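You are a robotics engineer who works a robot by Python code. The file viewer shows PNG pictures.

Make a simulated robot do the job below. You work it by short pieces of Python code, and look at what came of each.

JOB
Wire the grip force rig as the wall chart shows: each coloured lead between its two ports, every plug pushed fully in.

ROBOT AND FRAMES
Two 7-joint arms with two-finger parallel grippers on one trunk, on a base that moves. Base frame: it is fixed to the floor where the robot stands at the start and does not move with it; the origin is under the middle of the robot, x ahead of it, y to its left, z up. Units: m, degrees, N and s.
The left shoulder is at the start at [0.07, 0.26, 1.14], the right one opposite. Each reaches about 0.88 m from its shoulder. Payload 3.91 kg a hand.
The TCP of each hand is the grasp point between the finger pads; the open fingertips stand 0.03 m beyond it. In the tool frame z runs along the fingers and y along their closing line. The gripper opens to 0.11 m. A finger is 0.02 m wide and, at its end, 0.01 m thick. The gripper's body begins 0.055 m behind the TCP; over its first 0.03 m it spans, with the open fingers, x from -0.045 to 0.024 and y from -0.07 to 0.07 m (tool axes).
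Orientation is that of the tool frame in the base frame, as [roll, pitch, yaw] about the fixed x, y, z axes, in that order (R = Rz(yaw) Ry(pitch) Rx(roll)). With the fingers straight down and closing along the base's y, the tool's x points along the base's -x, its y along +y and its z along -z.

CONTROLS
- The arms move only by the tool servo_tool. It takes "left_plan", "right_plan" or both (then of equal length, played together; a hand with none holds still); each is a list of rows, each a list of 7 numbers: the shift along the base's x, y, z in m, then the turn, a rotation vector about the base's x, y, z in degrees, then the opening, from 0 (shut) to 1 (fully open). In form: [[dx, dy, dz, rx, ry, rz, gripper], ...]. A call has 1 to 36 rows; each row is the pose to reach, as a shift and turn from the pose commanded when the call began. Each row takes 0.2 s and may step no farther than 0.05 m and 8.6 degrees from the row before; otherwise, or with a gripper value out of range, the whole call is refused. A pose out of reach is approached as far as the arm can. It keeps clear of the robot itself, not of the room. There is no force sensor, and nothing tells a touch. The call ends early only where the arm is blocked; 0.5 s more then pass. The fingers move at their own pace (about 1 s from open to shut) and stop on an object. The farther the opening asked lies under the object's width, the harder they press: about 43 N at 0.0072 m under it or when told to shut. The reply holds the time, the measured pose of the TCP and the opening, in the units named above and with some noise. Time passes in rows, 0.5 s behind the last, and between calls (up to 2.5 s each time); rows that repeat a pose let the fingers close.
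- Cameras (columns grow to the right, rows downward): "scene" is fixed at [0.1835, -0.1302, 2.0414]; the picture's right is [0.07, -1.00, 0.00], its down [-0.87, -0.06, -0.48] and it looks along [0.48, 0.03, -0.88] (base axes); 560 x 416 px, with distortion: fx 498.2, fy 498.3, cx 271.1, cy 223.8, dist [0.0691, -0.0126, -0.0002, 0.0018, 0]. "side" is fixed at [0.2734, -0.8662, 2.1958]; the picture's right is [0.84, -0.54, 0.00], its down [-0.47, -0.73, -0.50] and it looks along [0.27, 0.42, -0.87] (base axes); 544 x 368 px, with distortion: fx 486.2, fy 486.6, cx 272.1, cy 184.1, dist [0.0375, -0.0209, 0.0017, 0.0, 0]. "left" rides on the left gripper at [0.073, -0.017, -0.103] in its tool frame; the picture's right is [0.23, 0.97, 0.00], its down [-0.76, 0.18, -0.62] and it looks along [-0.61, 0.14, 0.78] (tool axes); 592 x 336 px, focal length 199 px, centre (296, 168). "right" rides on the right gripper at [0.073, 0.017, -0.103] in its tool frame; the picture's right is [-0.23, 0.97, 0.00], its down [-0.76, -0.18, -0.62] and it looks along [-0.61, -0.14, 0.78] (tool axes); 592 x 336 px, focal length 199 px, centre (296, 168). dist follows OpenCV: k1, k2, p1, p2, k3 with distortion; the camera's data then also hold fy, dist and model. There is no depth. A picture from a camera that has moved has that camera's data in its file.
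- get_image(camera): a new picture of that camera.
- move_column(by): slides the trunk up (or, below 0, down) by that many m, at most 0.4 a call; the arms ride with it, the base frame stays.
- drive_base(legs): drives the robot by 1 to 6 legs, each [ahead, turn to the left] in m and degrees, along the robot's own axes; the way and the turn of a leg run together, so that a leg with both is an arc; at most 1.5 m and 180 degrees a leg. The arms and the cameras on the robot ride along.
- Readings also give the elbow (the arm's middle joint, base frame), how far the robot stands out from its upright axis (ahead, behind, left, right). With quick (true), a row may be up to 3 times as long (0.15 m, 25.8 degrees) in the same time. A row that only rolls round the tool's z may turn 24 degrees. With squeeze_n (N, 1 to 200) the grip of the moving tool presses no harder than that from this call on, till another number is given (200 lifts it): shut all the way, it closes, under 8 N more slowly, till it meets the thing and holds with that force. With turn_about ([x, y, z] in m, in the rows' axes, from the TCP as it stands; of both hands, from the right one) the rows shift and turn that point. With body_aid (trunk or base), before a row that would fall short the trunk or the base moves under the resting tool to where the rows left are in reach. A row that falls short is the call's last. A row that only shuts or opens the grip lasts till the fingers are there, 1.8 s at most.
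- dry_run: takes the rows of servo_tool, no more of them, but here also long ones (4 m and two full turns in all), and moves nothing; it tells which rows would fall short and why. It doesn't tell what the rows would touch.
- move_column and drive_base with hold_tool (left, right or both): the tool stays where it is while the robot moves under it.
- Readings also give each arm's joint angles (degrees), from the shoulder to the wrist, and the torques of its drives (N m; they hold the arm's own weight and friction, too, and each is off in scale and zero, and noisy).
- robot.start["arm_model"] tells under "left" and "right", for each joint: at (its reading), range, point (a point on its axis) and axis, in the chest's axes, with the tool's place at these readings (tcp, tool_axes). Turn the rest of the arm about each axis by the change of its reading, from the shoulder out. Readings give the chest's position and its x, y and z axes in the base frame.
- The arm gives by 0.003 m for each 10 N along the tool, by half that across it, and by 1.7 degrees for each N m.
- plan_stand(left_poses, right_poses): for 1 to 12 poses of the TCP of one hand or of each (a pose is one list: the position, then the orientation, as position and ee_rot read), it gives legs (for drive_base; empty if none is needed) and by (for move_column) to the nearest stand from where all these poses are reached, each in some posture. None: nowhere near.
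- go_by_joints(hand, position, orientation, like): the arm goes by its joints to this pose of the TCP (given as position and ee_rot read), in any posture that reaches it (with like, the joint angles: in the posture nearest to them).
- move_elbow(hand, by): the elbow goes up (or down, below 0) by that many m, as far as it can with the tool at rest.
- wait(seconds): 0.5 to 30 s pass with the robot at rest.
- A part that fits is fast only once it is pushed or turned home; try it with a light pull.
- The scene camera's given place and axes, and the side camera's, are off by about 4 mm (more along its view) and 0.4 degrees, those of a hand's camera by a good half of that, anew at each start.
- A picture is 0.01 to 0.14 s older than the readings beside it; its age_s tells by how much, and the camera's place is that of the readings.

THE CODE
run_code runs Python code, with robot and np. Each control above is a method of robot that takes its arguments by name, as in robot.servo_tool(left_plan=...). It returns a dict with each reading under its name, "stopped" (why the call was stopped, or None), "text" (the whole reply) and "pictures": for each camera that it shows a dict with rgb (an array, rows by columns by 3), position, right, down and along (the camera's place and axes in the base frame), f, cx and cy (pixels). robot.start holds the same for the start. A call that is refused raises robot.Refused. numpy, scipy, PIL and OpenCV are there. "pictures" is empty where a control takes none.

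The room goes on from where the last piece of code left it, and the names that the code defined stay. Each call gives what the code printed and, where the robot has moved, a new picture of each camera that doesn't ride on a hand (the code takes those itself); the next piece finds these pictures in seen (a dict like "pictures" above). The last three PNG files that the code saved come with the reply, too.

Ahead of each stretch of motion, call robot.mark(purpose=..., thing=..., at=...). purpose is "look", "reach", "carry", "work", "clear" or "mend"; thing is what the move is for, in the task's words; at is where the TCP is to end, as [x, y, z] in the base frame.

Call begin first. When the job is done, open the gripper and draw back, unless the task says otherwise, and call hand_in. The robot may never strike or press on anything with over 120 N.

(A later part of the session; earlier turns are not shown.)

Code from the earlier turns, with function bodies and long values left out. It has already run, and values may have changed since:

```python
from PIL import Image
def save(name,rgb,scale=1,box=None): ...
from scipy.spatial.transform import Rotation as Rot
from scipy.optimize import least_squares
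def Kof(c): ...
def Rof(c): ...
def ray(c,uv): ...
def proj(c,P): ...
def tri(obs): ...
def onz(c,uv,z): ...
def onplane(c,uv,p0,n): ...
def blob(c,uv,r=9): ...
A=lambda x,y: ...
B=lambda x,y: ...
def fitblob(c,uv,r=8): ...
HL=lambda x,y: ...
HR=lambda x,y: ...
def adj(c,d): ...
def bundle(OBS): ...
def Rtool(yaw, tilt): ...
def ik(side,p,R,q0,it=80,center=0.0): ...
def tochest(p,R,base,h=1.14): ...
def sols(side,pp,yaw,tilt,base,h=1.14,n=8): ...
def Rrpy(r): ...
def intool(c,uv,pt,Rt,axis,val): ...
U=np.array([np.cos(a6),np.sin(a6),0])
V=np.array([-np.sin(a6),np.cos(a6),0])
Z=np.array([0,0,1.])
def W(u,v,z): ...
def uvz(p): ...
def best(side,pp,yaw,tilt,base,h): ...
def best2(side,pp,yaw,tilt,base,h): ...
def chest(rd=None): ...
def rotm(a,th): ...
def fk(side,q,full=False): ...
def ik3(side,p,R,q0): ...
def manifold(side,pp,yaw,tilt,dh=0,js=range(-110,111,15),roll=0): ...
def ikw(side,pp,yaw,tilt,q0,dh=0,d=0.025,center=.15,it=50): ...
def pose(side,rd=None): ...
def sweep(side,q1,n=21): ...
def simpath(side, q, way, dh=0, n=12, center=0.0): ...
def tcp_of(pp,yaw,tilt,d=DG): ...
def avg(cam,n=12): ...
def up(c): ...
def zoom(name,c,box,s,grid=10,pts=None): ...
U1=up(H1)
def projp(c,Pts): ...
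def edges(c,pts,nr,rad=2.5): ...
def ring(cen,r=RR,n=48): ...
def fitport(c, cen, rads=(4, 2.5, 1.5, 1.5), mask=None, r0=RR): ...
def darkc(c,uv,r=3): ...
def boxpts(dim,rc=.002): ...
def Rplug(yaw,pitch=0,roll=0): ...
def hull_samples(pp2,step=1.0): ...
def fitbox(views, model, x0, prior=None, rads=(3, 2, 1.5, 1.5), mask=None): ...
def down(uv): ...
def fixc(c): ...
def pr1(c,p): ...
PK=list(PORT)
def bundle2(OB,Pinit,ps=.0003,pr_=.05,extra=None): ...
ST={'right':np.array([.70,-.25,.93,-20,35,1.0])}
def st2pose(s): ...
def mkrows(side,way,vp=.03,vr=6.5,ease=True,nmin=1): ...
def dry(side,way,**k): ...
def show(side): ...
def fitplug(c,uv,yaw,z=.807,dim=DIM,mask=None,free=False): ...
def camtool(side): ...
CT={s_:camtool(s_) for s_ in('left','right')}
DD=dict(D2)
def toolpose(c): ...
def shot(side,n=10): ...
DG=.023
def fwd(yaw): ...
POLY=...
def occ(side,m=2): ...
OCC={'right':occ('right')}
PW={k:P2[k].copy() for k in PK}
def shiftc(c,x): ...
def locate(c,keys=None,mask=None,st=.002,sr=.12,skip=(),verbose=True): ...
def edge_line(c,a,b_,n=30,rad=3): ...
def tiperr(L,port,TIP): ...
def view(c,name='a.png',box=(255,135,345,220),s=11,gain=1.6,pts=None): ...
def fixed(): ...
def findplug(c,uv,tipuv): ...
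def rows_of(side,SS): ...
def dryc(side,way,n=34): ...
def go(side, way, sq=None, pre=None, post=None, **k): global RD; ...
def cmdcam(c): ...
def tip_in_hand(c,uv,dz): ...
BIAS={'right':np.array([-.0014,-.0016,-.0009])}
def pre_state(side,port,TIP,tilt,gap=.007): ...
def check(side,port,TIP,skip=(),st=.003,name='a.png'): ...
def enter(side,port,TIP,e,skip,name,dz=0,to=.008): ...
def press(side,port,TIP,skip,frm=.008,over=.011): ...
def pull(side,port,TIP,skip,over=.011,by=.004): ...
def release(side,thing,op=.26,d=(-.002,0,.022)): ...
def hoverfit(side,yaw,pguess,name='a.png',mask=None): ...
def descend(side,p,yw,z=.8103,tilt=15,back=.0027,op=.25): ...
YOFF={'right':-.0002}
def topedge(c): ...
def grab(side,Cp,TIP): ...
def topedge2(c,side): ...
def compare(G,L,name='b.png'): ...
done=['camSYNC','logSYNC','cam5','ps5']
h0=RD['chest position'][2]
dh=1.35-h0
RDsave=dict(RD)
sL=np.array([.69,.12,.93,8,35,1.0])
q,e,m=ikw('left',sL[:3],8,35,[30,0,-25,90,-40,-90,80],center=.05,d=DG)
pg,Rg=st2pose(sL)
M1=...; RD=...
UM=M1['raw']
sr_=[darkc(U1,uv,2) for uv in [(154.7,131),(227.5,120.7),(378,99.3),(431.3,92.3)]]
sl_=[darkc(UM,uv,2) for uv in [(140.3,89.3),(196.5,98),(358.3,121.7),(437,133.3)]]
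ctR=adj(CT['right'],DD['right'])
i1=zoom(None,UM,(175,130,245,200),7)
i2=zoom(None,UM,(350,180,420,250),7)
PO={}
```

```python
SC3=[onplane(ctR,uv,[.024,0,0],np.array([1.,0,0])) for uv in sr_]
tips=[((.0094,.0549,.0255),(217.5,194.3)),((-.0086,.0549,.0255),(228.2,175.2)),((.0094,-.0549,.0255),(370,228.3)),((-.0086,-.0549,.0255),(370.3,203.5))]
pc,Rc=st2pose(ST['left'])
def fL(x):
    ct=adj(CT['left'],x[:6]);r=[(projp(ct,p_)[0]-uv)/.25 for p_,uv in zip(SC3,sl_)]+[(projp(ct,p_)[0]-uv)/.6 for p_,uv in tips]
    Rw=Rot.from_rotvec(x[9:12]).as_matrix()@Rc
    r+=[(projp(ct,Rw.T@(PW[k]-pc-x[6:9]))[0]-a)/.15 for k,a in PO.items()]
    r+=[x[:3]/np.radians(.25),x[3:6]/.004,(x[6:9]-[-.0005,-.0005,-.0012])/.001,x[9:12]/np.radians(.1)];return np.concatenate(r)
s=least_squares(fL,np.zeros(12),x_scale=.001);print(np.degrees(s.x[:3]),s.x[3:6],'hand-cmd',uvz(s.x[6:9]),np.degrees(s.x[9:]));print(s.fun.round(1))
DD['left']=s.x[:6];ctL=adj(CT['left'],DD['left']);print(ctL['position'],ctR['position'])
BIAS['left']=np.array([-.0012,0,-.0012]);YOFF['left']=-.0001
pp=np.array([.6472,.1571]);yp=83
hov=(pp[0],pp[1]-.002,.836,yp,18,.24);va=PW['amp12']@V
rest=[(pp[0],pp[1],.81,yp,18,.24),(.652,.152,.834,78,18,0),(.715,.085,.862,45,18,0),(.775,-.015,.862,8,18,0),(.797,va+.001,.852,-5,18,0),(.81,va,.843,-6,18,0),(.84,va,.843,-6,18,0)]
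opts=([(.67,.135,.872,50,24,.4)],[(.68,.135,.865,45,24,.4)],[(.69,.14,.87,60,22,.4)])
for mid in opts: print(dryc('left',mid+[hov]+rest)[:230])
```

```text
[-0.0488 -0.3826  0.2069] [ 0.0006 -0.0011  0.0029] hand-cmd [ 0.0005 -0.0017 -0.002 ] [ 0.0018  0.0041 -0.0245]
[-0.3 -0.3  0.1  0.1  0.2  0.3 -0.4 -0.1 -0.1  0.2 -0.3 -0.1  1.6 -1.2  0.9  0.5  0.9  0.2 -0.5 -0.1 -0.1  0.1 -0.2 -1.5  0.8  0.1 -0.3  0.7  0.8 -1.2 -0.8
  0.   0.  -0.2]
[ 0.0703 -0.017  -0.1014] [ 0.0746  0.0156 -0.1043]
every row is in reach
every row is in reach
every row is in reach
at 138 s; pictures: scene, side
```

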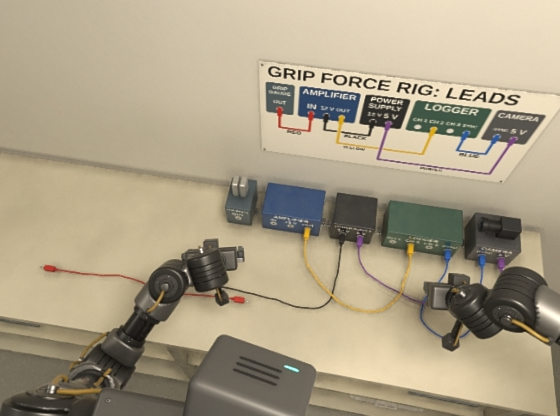

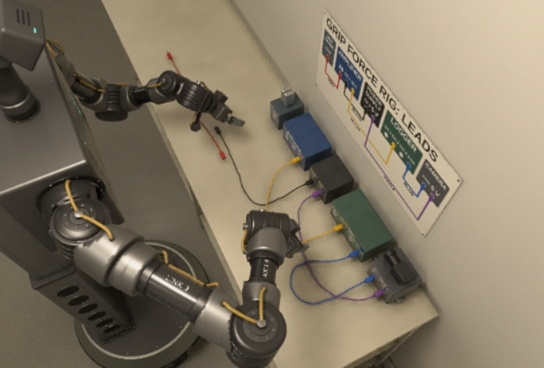

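```python
go('left',opts[0]+[hov]);C,p,yw=hoverfit('left',yp,pp);zoom('b.png',C,(0,0,592,336),2,50)
```

```text
left t 141.5 stopped None err uvz mm [-0.3 -0.5  0. ] rot [ 0.   0.1 -0.3] grip 0.0277 q [19.3, 7.0, -25.1, 88.8, -7.9, -110.4, 117.6] tq [15.11, -0.28, 2.38, 8.51, 0.17, -0.01, -0.03] chest z 1.3455
cam-derived err uvz mm [ 1.95 -1.59  0.57] rot [ 0.13  0.09 -0.19]
fit [ 0.6602  0.0922 85.0751  0.8078] 0.15 px [291.9238 217.4684] plug uv [0.6469 0.1607 0.8078] in tool [0.0032 0.0004 0.051 ]
at 142 s; pictures: scene, side, a.png, b.png
```

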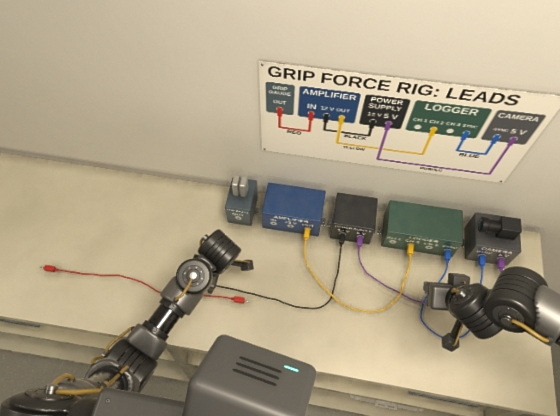

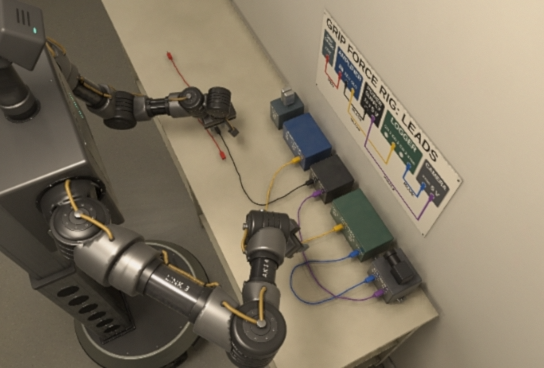

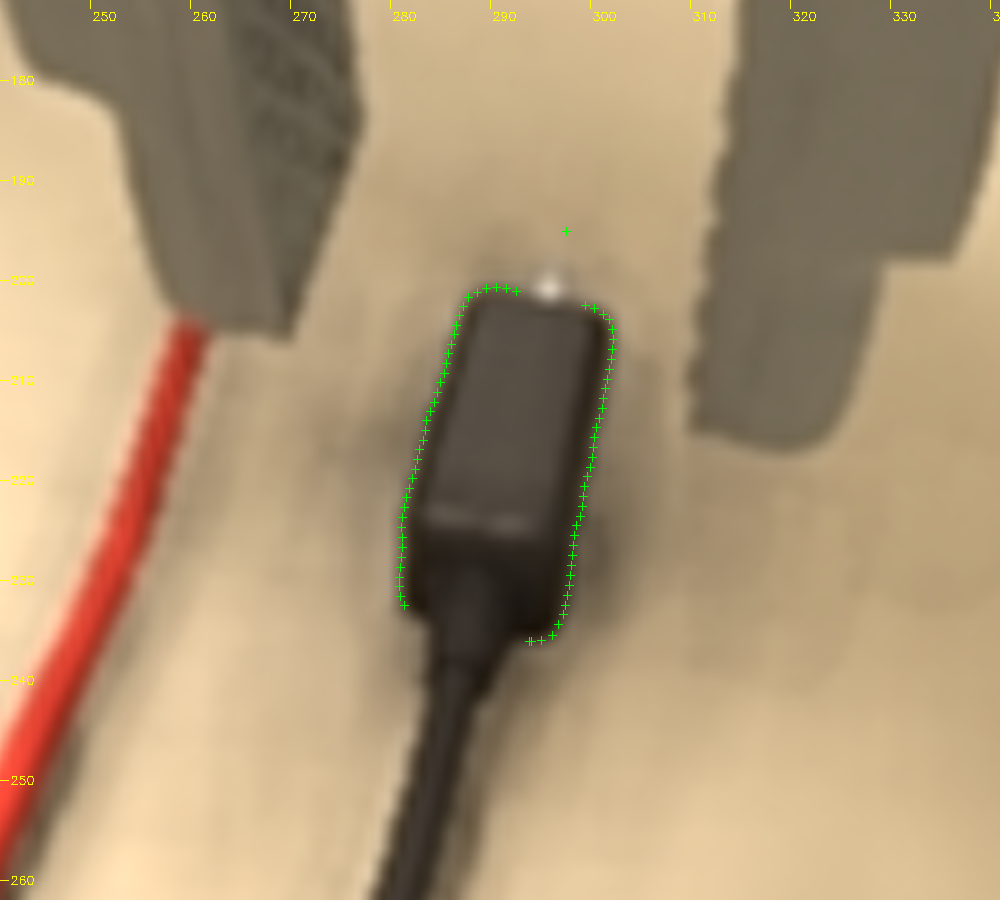

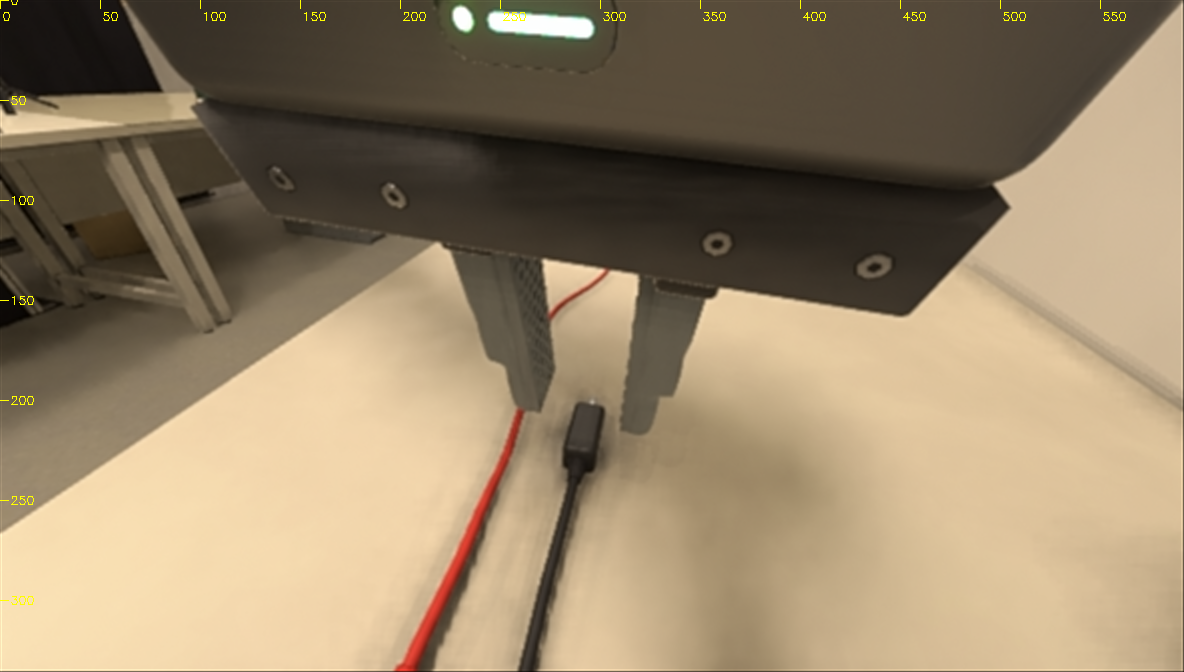

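```python
def topedge2(c,side):
    x0,y0=(293,176.8) if side=='right' else (293,179.5)
    E=edge_line(c,(x0-1,y0),(x0+1,y0),n=3,rad=4.5);return E.mean(0)
Cp,TIP=descend('left',p,84.5,z=.8108,tilt=18,op=.21,back=.003)
if abs(TIP[0]+.0275)<.0025:
    G,TIP=grab('left',Cp,TIP);zoom('b.png',G,(220,110,370,230),7)
```

```text
left t 142.7 stopped None err uvz mm [ 0.3 -0.5  0.3] rot [ 0.1  0.2 -0.1] grip 0.0235 q [19.2, 7.4, -26.2, 84.4, -6.8, -106.3, 119.2] tq [14.73, -0.21, 2.85, 8.54, 0.32, -0.04, -0.06] chest z 1.3455
cam-derived err uvz mm [ 0.87 -0.86 -0.77] rot [0.22 0.15 0.  ]
fit [ 0.6596  0.0937 84.94    0.8063] 0.15 px [293.3111 196.6034] plug uv [0.6465 0.1605 0.8078] in tool [-0.002   0.0004  0.0262]
dz est mm -0.36
centre in tool [-0.0021  0.0005  0.0265] virtual tip [-0.0278  0.0005  0.0348]
left t 144.0 stopped None err uvz mm [-0.1 -1.   0.1] rot [ 0.2  0.2 -0.1] grip 0.0129 q [19.2, 7.4, -26.3, 84.4, -6.7, -106.4, 119.3] tq [14.5, -0.58, 2.4, 9.04, 0.28, -0.11, -0.02] chest z 1.3455
cam-derived err uvz mm [ 0.53 -1.36 -0.92] rot [0.24 0.13 0.01]
shift on closing px -0.23 grip 0.0129
at 144 s; pictures: scene, side, a.png, b.png
```

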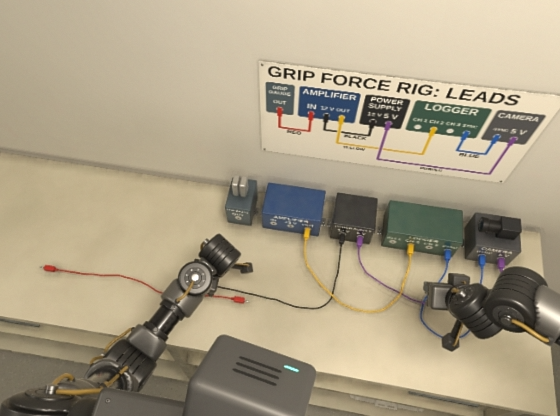

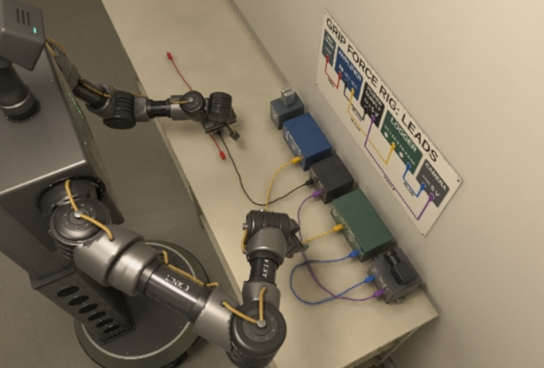

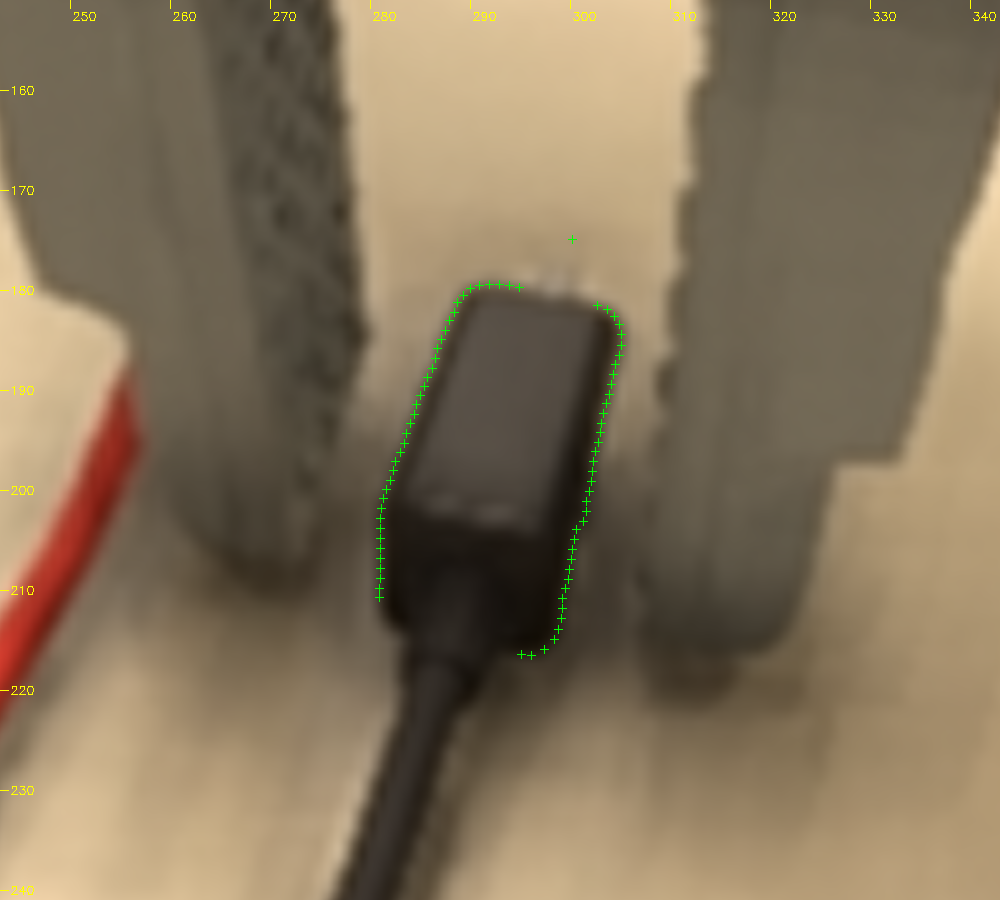

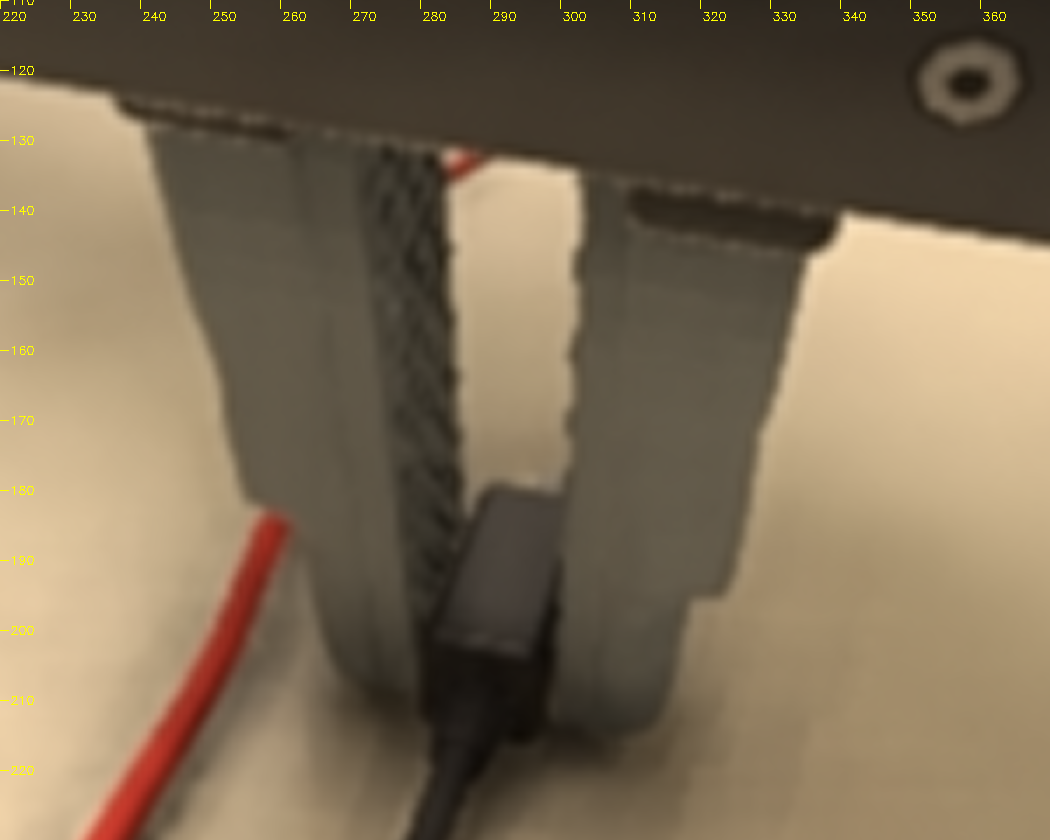

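```python
POLY['left']=[[(236,122),(283.5,128),(286,180),(280,211),(267,208),(254,182)],[(302,132),(340,138),(324,197),(314,216),(298,216)],[(286,178),(301,176),(300,218),(279,216)],[(70,0),(592,0),(505,104),(453,159),(135,108),(95,52)]]
OCC['left']=occ('left')
ax=Rtool(0,18).T@np.array([1.,0,0]);upv=Rtool(0,18).T@Z
cen=TIP-.027*ax;cen[1]=0
EL=edge_line(G,(280.7,203),(281,210),n=5,rad=2).mean(0);ER=edge_line(G,(299.3,205),(298.2,213),n=5,rad=2).mean(0)
ELo=edge_line(Cp,(281,203),(281,210),n=5,rad=2).mean(0);ERo=edge_line(Cp,(300.3,205),(299,213),n=5,rad=2).mean(0)
print(EL,ER,ELo,ERo,'px per mm y',projp(ctL,cen+[0,.001,0])-projp(ctL,cen))
tl=edge_line(G,(285.5,187),(288,182),n=5,rad=2).mean(0);tlo=edge_line(Cp,(286.3,187),(288.5,182),n=5,rad=2).mean(0);print(tl,tlo)
YOFF['left']=.0006;TIP[1]=YOFF['left']
BIAS['left']=np.array([-.0006,-.0008,-.0012])
sp=pre_state('left','amp12',TIP,18,gap=.004)
way=[(.652,.152,.834,78,18,0),(.715,.085,.862,45,18,0),(.775,-.015,.862,8,18,0),(.797,sp[1]+.001,.852,-5,18,0),sp]
tx=dryc('left',way+[sp+[.029,0,0,0,0,0]]);print(tx,sp)
if 'short' not in tx:
    robot.mark(purpose='carry',thing='black lead to amplifier 12 V',at=st2pose(sp)[0].tolist())
    go('left',way);L,e_=check('left','amp12',TIP,skip=done);compare(G,L);zoom('c.png',L,(0,100,592,336),2,50,pts=L['E'])
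```

```text
[279.7808 206.5458] [298.6191 208.982 ] [280.9782 206.5   ] [299.6866 209.0059] px per mm y [[-1.3218 -0.2724]]
[287.7488 182.6557] [287.3498 184.4779]
every row is in reach [ 0.8071 -0.0452  0.8438 -6.     18.      0.    ]
left t 147.8 stopped None err uvz mm [-1.5 -0.8 -0.2] rot [ 0.1 -0.2  0.1] grip 0.0129 q [45.2, -6.3, -37.1, 46.9, -33.0, -69.3, 67.5] tq [22.78, -6.58, 3.13, 8.53, 0.53, 0.17, -0.03] chest z 1.3455
cam-derived err uvz mm [-0.44 -0.11  0.14] rot [ 0.03 -0.35  0.05]
locate: shift uvz mm [-1.02 -1.68 -1.21] rot [ 0.01 -0.02 -0.01] {'ampIN': (22, 0.08), 'gOUT': (60, 0.09), 'amp12': (16, 0.1)}
tip - port uvz mm [-4.68 -0.91  0.4 ]  hand - cmd [-1.43 -1.77 -1.04]
at 148 s; pictures: scene, side, a.png, b.png, c.png
```

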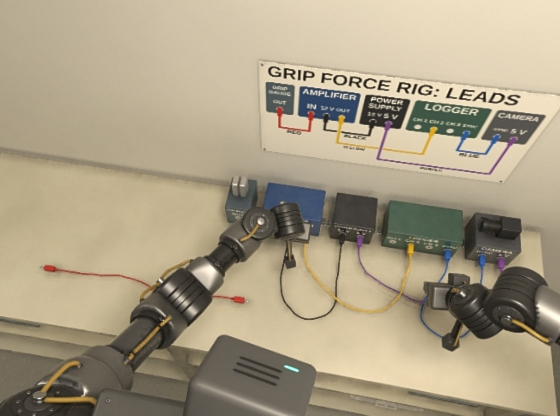

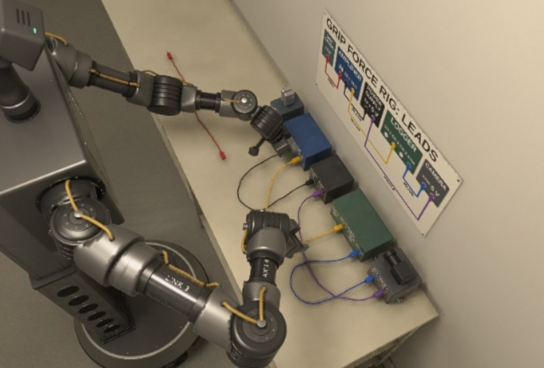

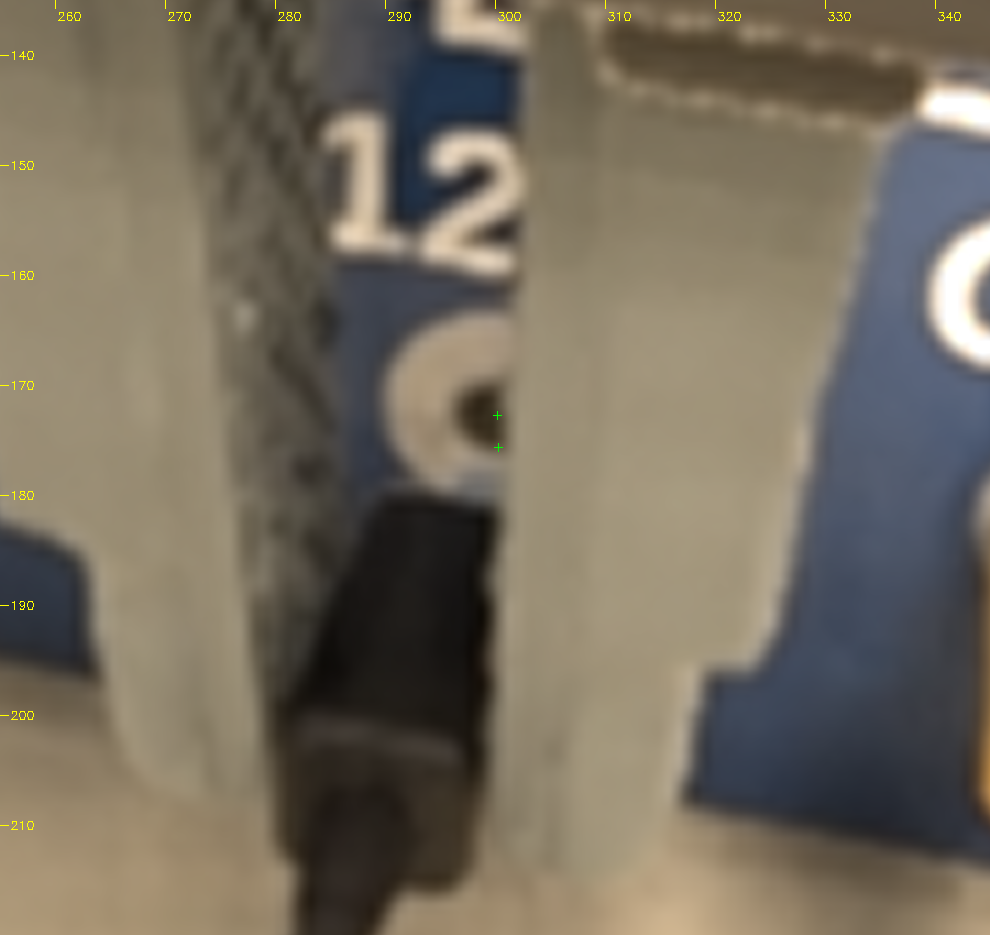

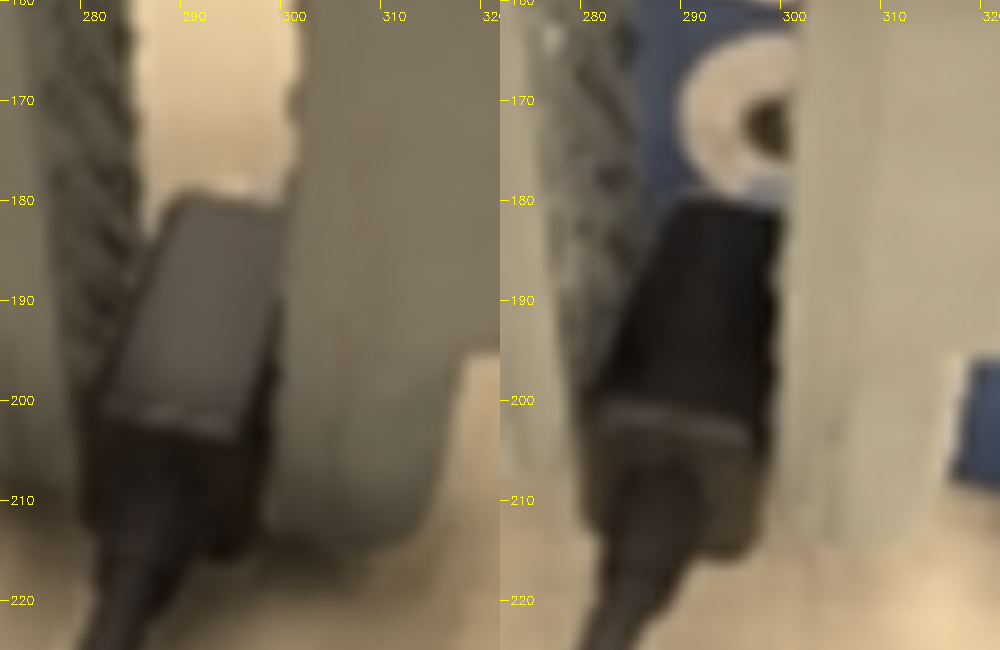

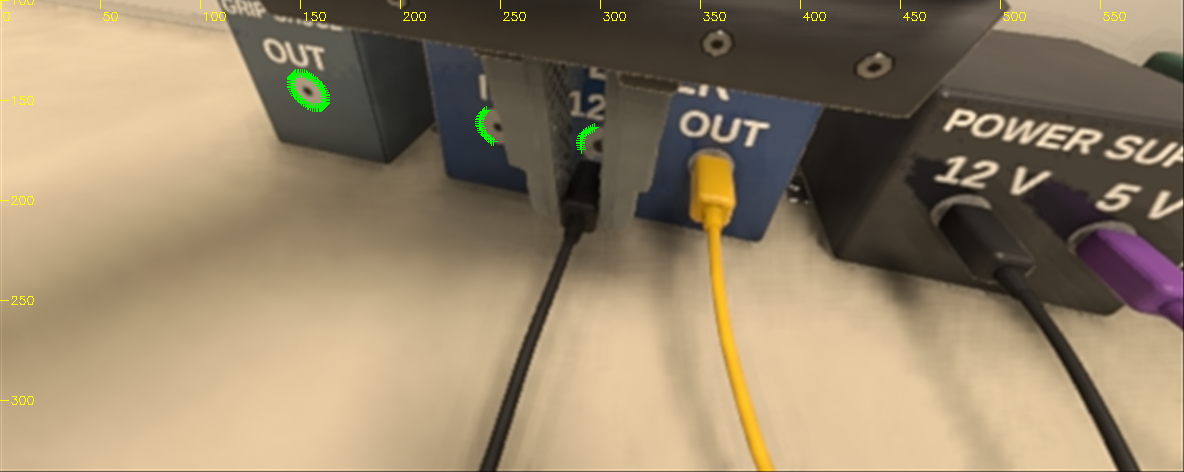

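```python
sk=done+['amp12']
L,e_=enter('left','amp12',TIP,e_,sk,'black plug into amplifier 12 V',to=.013,dz=0)
if e_[0]>.008:
    L,e_=press('left','amp12',TIP,sk,frm=.013,over=.010)
    if e_ is not None and e_[0]>.0122: L,e_=pull('left','amp12',TIP,sk,over=.010)
```

```text
left t 149.1 stopped None err uvz mm [-3.8 -0.9 -0.6] rot [0.3 0.1 0.1] grip 0.0129 q [48.6, -8.1, -37.2, 38.9, -30.7, -65.6, 64.6] tq [26.59, -5.15, 3.77, 10.18, 1.53, 1.01, -0.06] chest z 1.3458
cam-derived err uvz mm [-3.25 -0.55  0.02] rot [0.23 0.23 0.08]
locate: shift uvz mm [-1.56 -1.27 -1.25] rot [ 0.01 -0.03  0.  ] {'ampIN': (39, 0.11), 'gOUT': (60, 0.11)}
tip - port uvz mm [ 9.4   0.06 -0.52]  hand - cmd [-4.78 -1.8  -1.18]
left t 150.2 stopped None err uvz mm [-10.   -0.2   0.6] rot [ 0.4  0.7 -0.2] grip 0.0129 q [50.5, -9.2, -36.7, 34.2, -29.8, -63.6, 62.6] tq [33.22, -1.13, 4.57, 12.13, 3.17, 2.07, -0.09] chest z 1.3452
cam-derived err uvz mm [-7.98 -0.17  1.06] rot [ 0.31  0.72 -0.22]
locate: shift uvz mm [-2.11 -1.45 -2.05] rot [-0.01 -0.02  0.03] {'ampIN': (48, 0.1), 'gOUT': (60, 0.09)}
tip - port uvz mm [14.3   0.08 -0.63]  hand - cmd [-10.07  -1.6   -0.96]
left t 151.2 stopped None err uvz mm [4.2 0.5 0.1] rot [-0.3 -0.6 -0.1] grip 0.0129 q [48.1, -7.5, -37.3, 40.5, -30.5, -65.4, 64.6] tq [18.71, -7.11, 2.04, 6.96, -0.45, -0.54, 0.02] chest z 1.3453
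cam-derived err uvz mm [4.04 0.09 0.49] rot [-0.26 -0.57  0.12]
locate: shift uvz mm [-0.28 -1.45 -2.45] rot [ 0.06 -0.02 -0.05] {'ampIN': (46, 0.09), 'gOUT': (60, 0.08)}
tip - port uvz mm [14.73  0.33 -0.72]  hand - cmd [ 3.79 -1.37 -1.91]
at 151 s; pictures: scene, side, a.png, b.png
```

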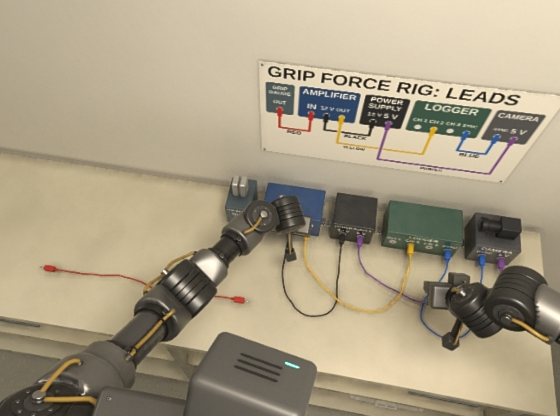

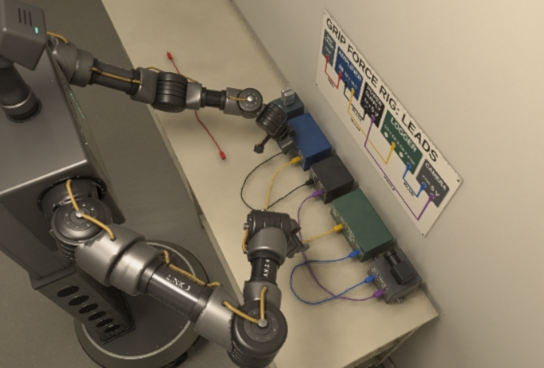

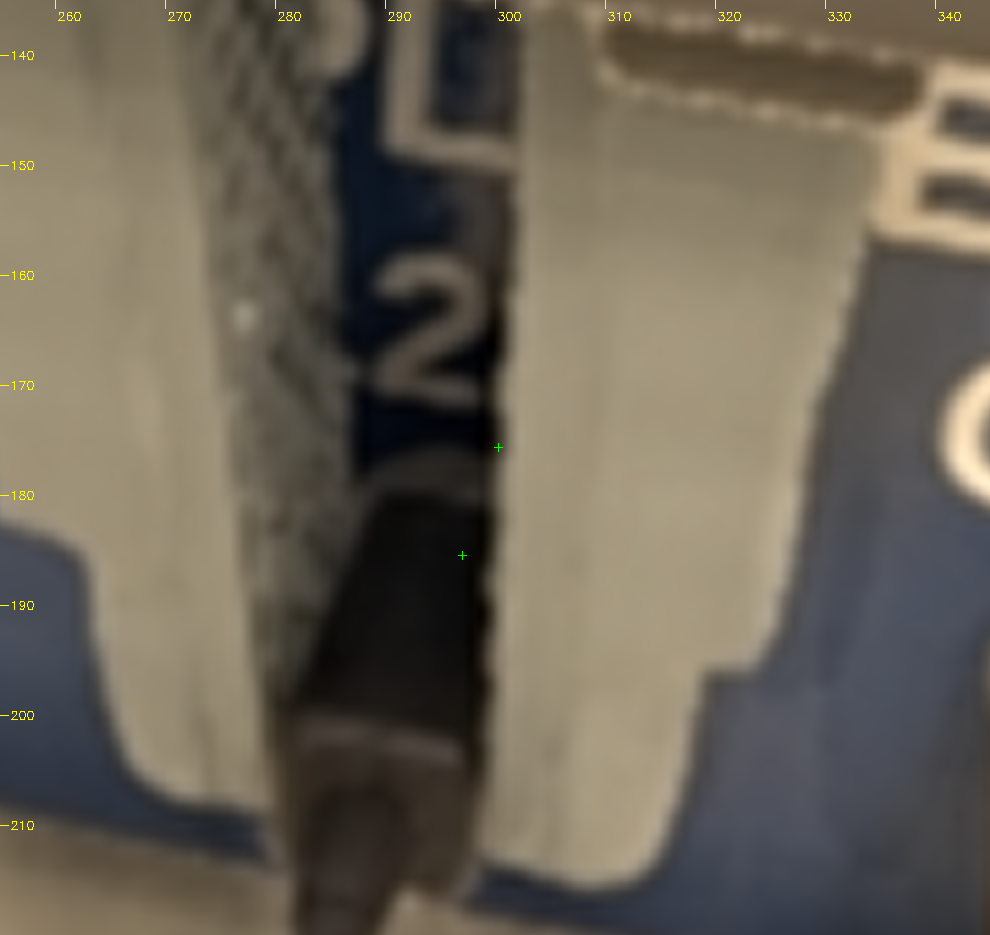

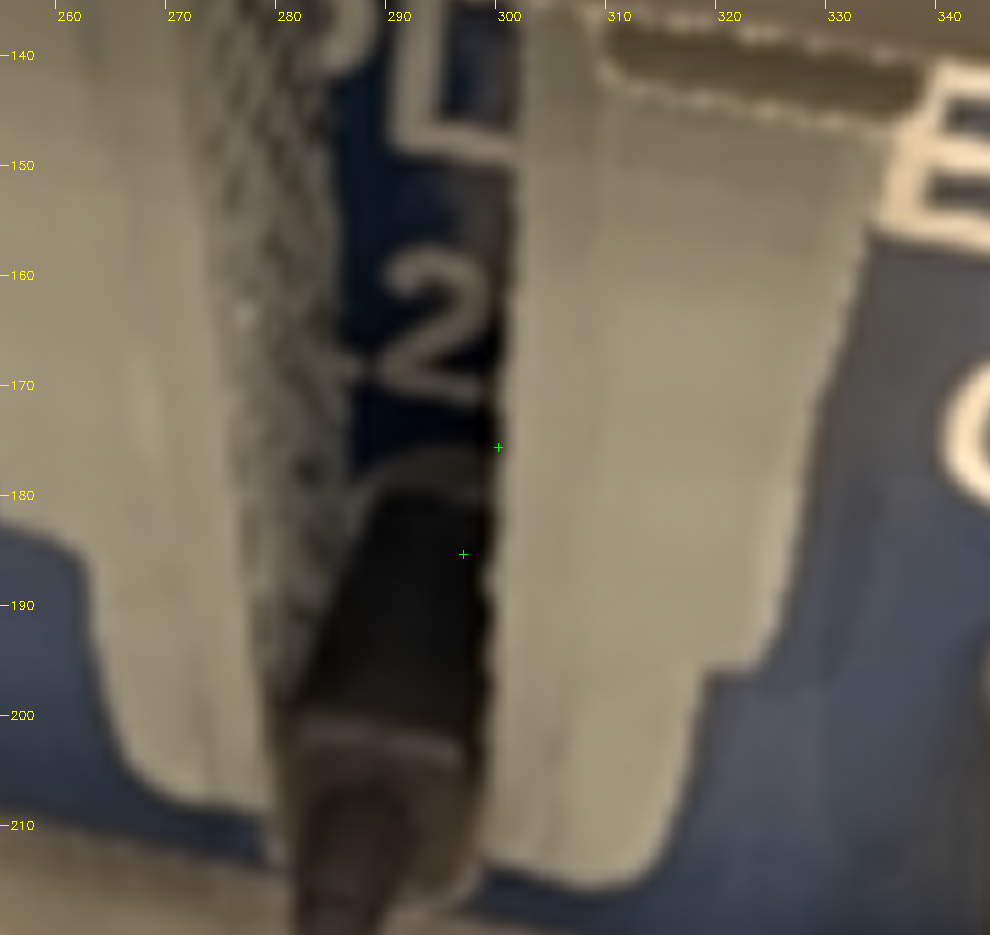

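```python
done.append('amp12')
scA,sdA=fixed()
print(findplug(scA,(238.1,299.4),(247.3,301)),findplug(sdA,(222.2,155),(225.5,160.5)))
pp=np.array([.6212,.054]);yp=-95;vi=PW['ampIN']@V
s0=ST['left'].copy();first=s0+[-.002,0,.022,0,0,.24]
hov=(pp[0],pp[1]+.002,.838,yp,18,.25)
rest=[(pp[0],pp[1],.81,yp,18,.25),(.627,.052,.838,-91,18,0),(.70,.035,.865,-58,18,0),(.78,.012,.856,-16,18,0),(.805,vi,.843,-6,18,0),(.84,vi,.843,-6,18,0)]
opts=([(.79,-.02,.868,-25,22,.25),(.73,.03,.86,-62,22,.25)],[(.78,-.02,.868,-22,20,.25),(.70,.03,.86,-58,20,.25)],[(.795,-.01,.868,-40,20,.25),(.75,.04,.86,-78,20,.25)],[(.77,-.02,.868,-15,25,.25),(.68,.03,.86,-50,28,.25)])
for mid in opts: print(dryc('left',[first]+mid+[hov]+rest)[:200])
```

```text
(array([0.6206, 0.0539, 0.8078]), np.float64(-96.0820296542871)) (array([0.6209, 0.0526, 0.8078]), np.float64(-92.99527782240334))
every row is in reach
every row is in reach
every row is in reach
every row is in reach
at 151 s; pictures: scene, side
```

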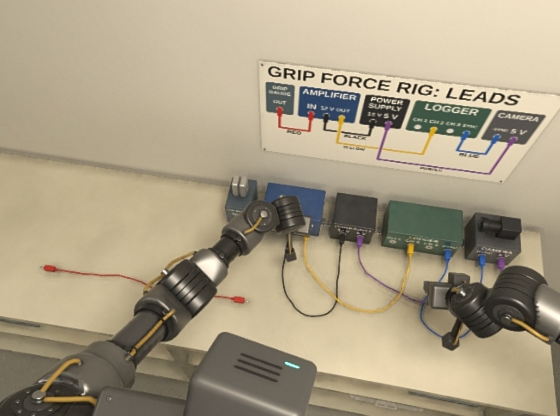

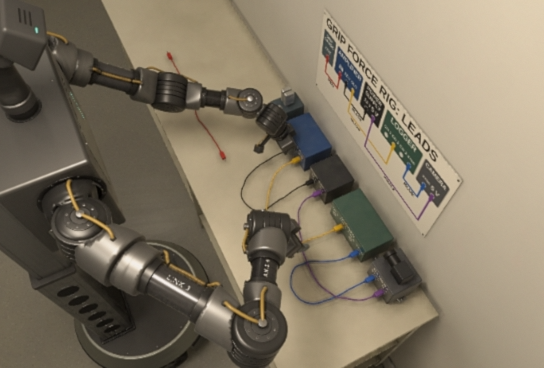

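```python
release('left','black plug in amplifier 12 V',op=.24)
robot.mark(purpose='reach',thing='red lead, right plug',at=st2pose(np.array(rest[0]))[0].tolist())
for i in (1,0,2):
    tx=dry('left',opts[i]+[hov]);print(i,tx)
    if 'short' not in tx[1]:
        go('left',opts[i]+[hov]);C,p,yw=hoverfit('left',yp,pp);zoom('b.png',C,(0,0,592,336),2,50);break
```

```text
left t 152.5 stopped None err uvz mm [ 0.6  0.3 -0.9] rot [ 0.3  0.1 -0. ] grip 0.0268 q [47.3, -7.1, -34.1, 45.8, -34.5, -71.2, 66.3] tq [22.21, -6.46, 3.17, 8.9, 0.37, 0.05, 0.0] chest z 1.3465
1 (16, 'every row is in reach')
left t 156.4 stopped None err uvz mm [ 0.1  0.2 -1.3] rot [-0.1 -0.2  0.4] grip 0.0268 q [44.7, 26.1, -60.9, 87.9, -76.8, -28.1, 44.5] tq [17.94, 2.87, 7.57, 5.66, 0.52, 0.18, -0.03] chest z 1.3466
cam-derived err uvz mm [ 0.35  1.14 -1.23] rot [-0.12 -0.18  0.33]
fit [  0.6244  -0.0117 -96.5898   0.809 ] 0.14 px [290.2378 220.9704] plug uv [0.6224 0.0526 0.8078] in tool [0.0059 0.0011 0.0522]
at 156 s; pictures: scene, side, a.png, b.png
```

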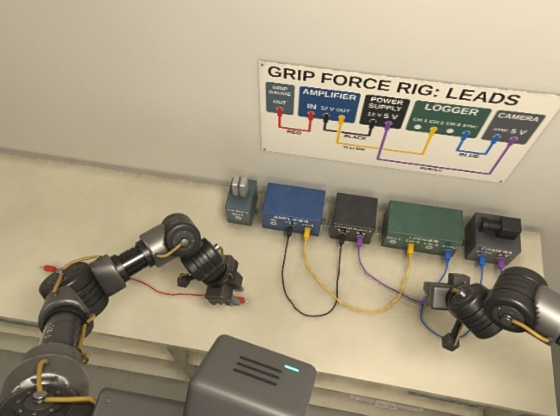

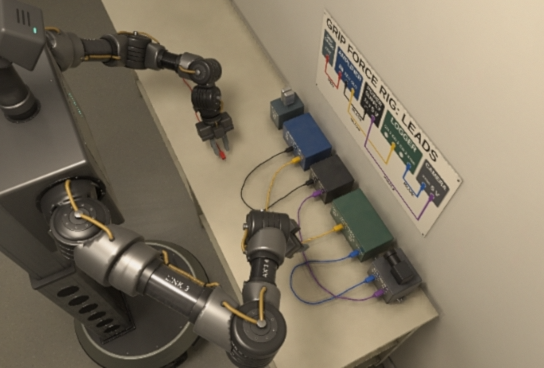

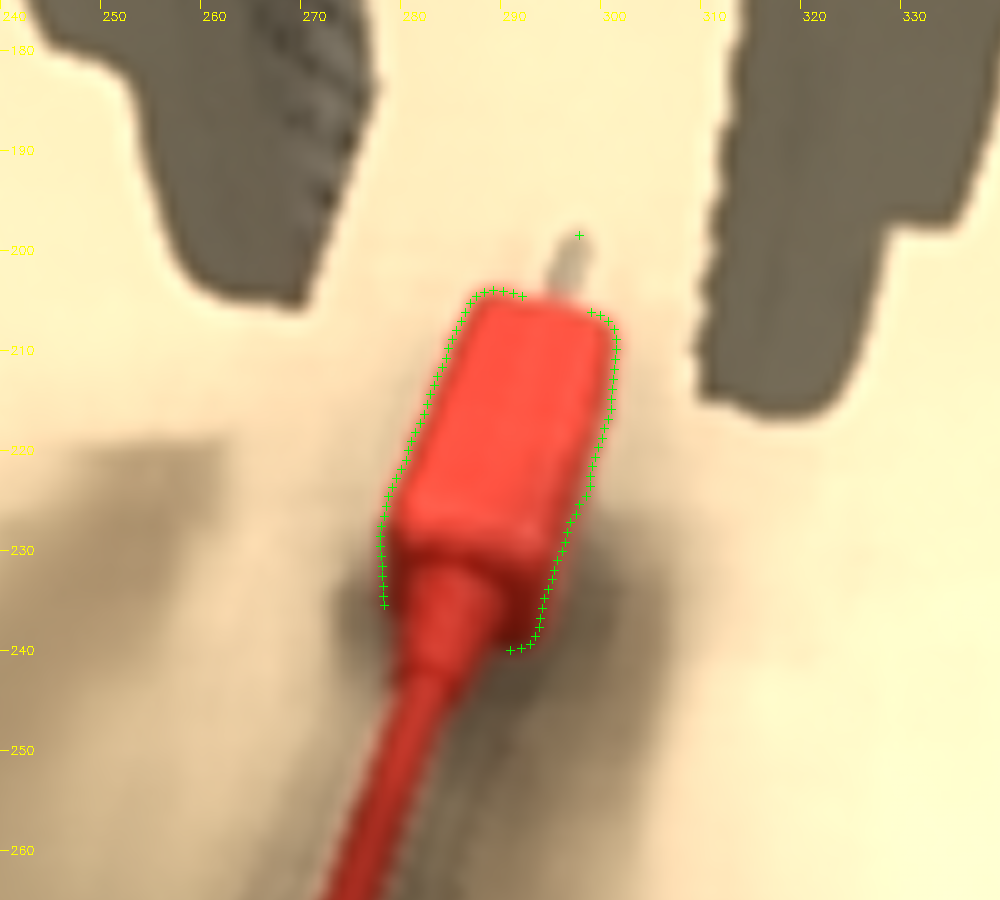

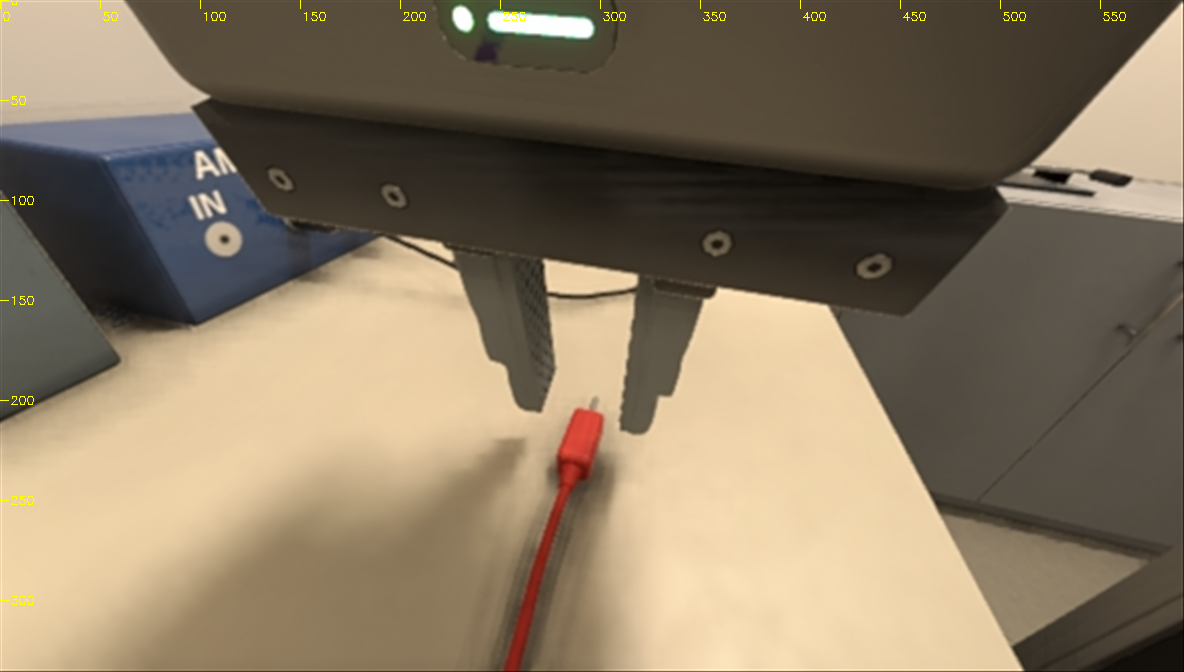

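```python
def leftfix(T,mm=.0006):
    o=ctL['position'];d=(T-o)/np.linalg.norm(T-o);T=T-d*mm;T[1]=YOFF['left'];return T
Cp,TIP=descend('left',p-.0006*np.cross(Z,fwd(-96.5)),-96.5,z=.8112,tilt=18,op=.24,back=.003)
if abs(TIP[0]+.0275)<.0025:
    G,TIP=grab('left',Cp,TIP);TIP=leftfix(TIP)
    BIAS['left']=np.array([-.0012,-.0013,-.0012])
    sp=pre_state('left','ampIN',TIP,18,gap=.007)
    way=[(.627,.052,.838,-91,18,0),(.70,.035,.865,-58,18,0),(.78,.012,.856,-16,18,0),sp]
    tx=dryc('left',way+[sp+[.032,0,0,0,0,0]]);print(tx,sp)
    if 'short' not in tx and RD['left_grip_width']>.011:
        robot.mark(purpose='carry',thing='red lead to amplifier IN',at=st2pose(sp)[0].tolist())
        go('left',way);L,e_=check('left','ampIN',TIP,skip=done);compare(G,L);zoom('c.png',L,(0,100,592,336),2,50,pts=L['E'])
        print('pin tip px predicted',projp(L,L['tp']+L['tR']@TIP+.001*Z))
```

```text
left t 157.5 stopped None err uvz mm [ 0.6  0.4 -1.1] rot [ 0.1 -0.   0.1] grip 0.0268 q [45.4, 25.9, -66.2, 83.5, -70.7, -25.8, 39.2] tq [18.18, 2.26, 7.43, 5.89, 0.46, 0.14, 0.0] chest z 1.3444
cam-derived err uvz mm [ 1.36 -0.49 -1.17] rot [0.06 0.01 0.23]
fit [  0.6246  -0.0129 -96.2621   0.808 ] 0.21 px [292.9924 196.3821] plug uv [0.6226 0.0522 0.8078] in tool [-0.0024  0.0008  0.0267]
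dz est mm -0.9
centre in tool [-0.0022  0.0007  0.0263] virtual tip [-0.0279  0.0007  0.0347]
left t 158.5 stopped None err uvz mm [ 1.1  0.2 -1.2] rot [ 0.1 -0.   0.1] grip 0.0128 q [45.4, 25.8, -66.2, 83.3, -70.7, -25.8, 39.2] tq [19.19, 1.97, 7.29, 5.94, 0.32, 0.19, 0.0] chest z 1.3444
cam-derived err uvz mm [ 1.76 -0.61 -1.22] rot [0.08 0.03 0.24]
shift on closing px -0.06 grip 0.0128
every row is in reach [ 0.8053  0.0023  0.8434 -6.     18.      0.    ]
left t 162.1 stopped None err uvz mm [-0.6  0.8  0.5] rot [ 0.   0.  -0.1] grip 0.0128 q [56.3, 2.4, -61.8, 45.9, -57.7, -48.4, 105.0] tq [22.92, -2.37, 5.4, 6.01, 0.61, -0.09, 0.02] chest z 1.3448
cam-derived err uvz mm [ 0.26 -0.1   0.5 ] rot [-0.01 -0.1   0.03]
locate: shift uvz mm [-1.19 -0.96 -1.57] rot [ 0.  0. -0.] {'ampIN': (15, 0.06), 'gOUT': (60, 0.1)}
tip - port uvz mm [-6.69  0.25  0.2 ]  hand - cmd [-0.93 -1.06 -1.07]
pin tip px predicted [[300.2672 174.6402]]
at 162 s; pictures: scene, side, a.png, b.png, c.png
```

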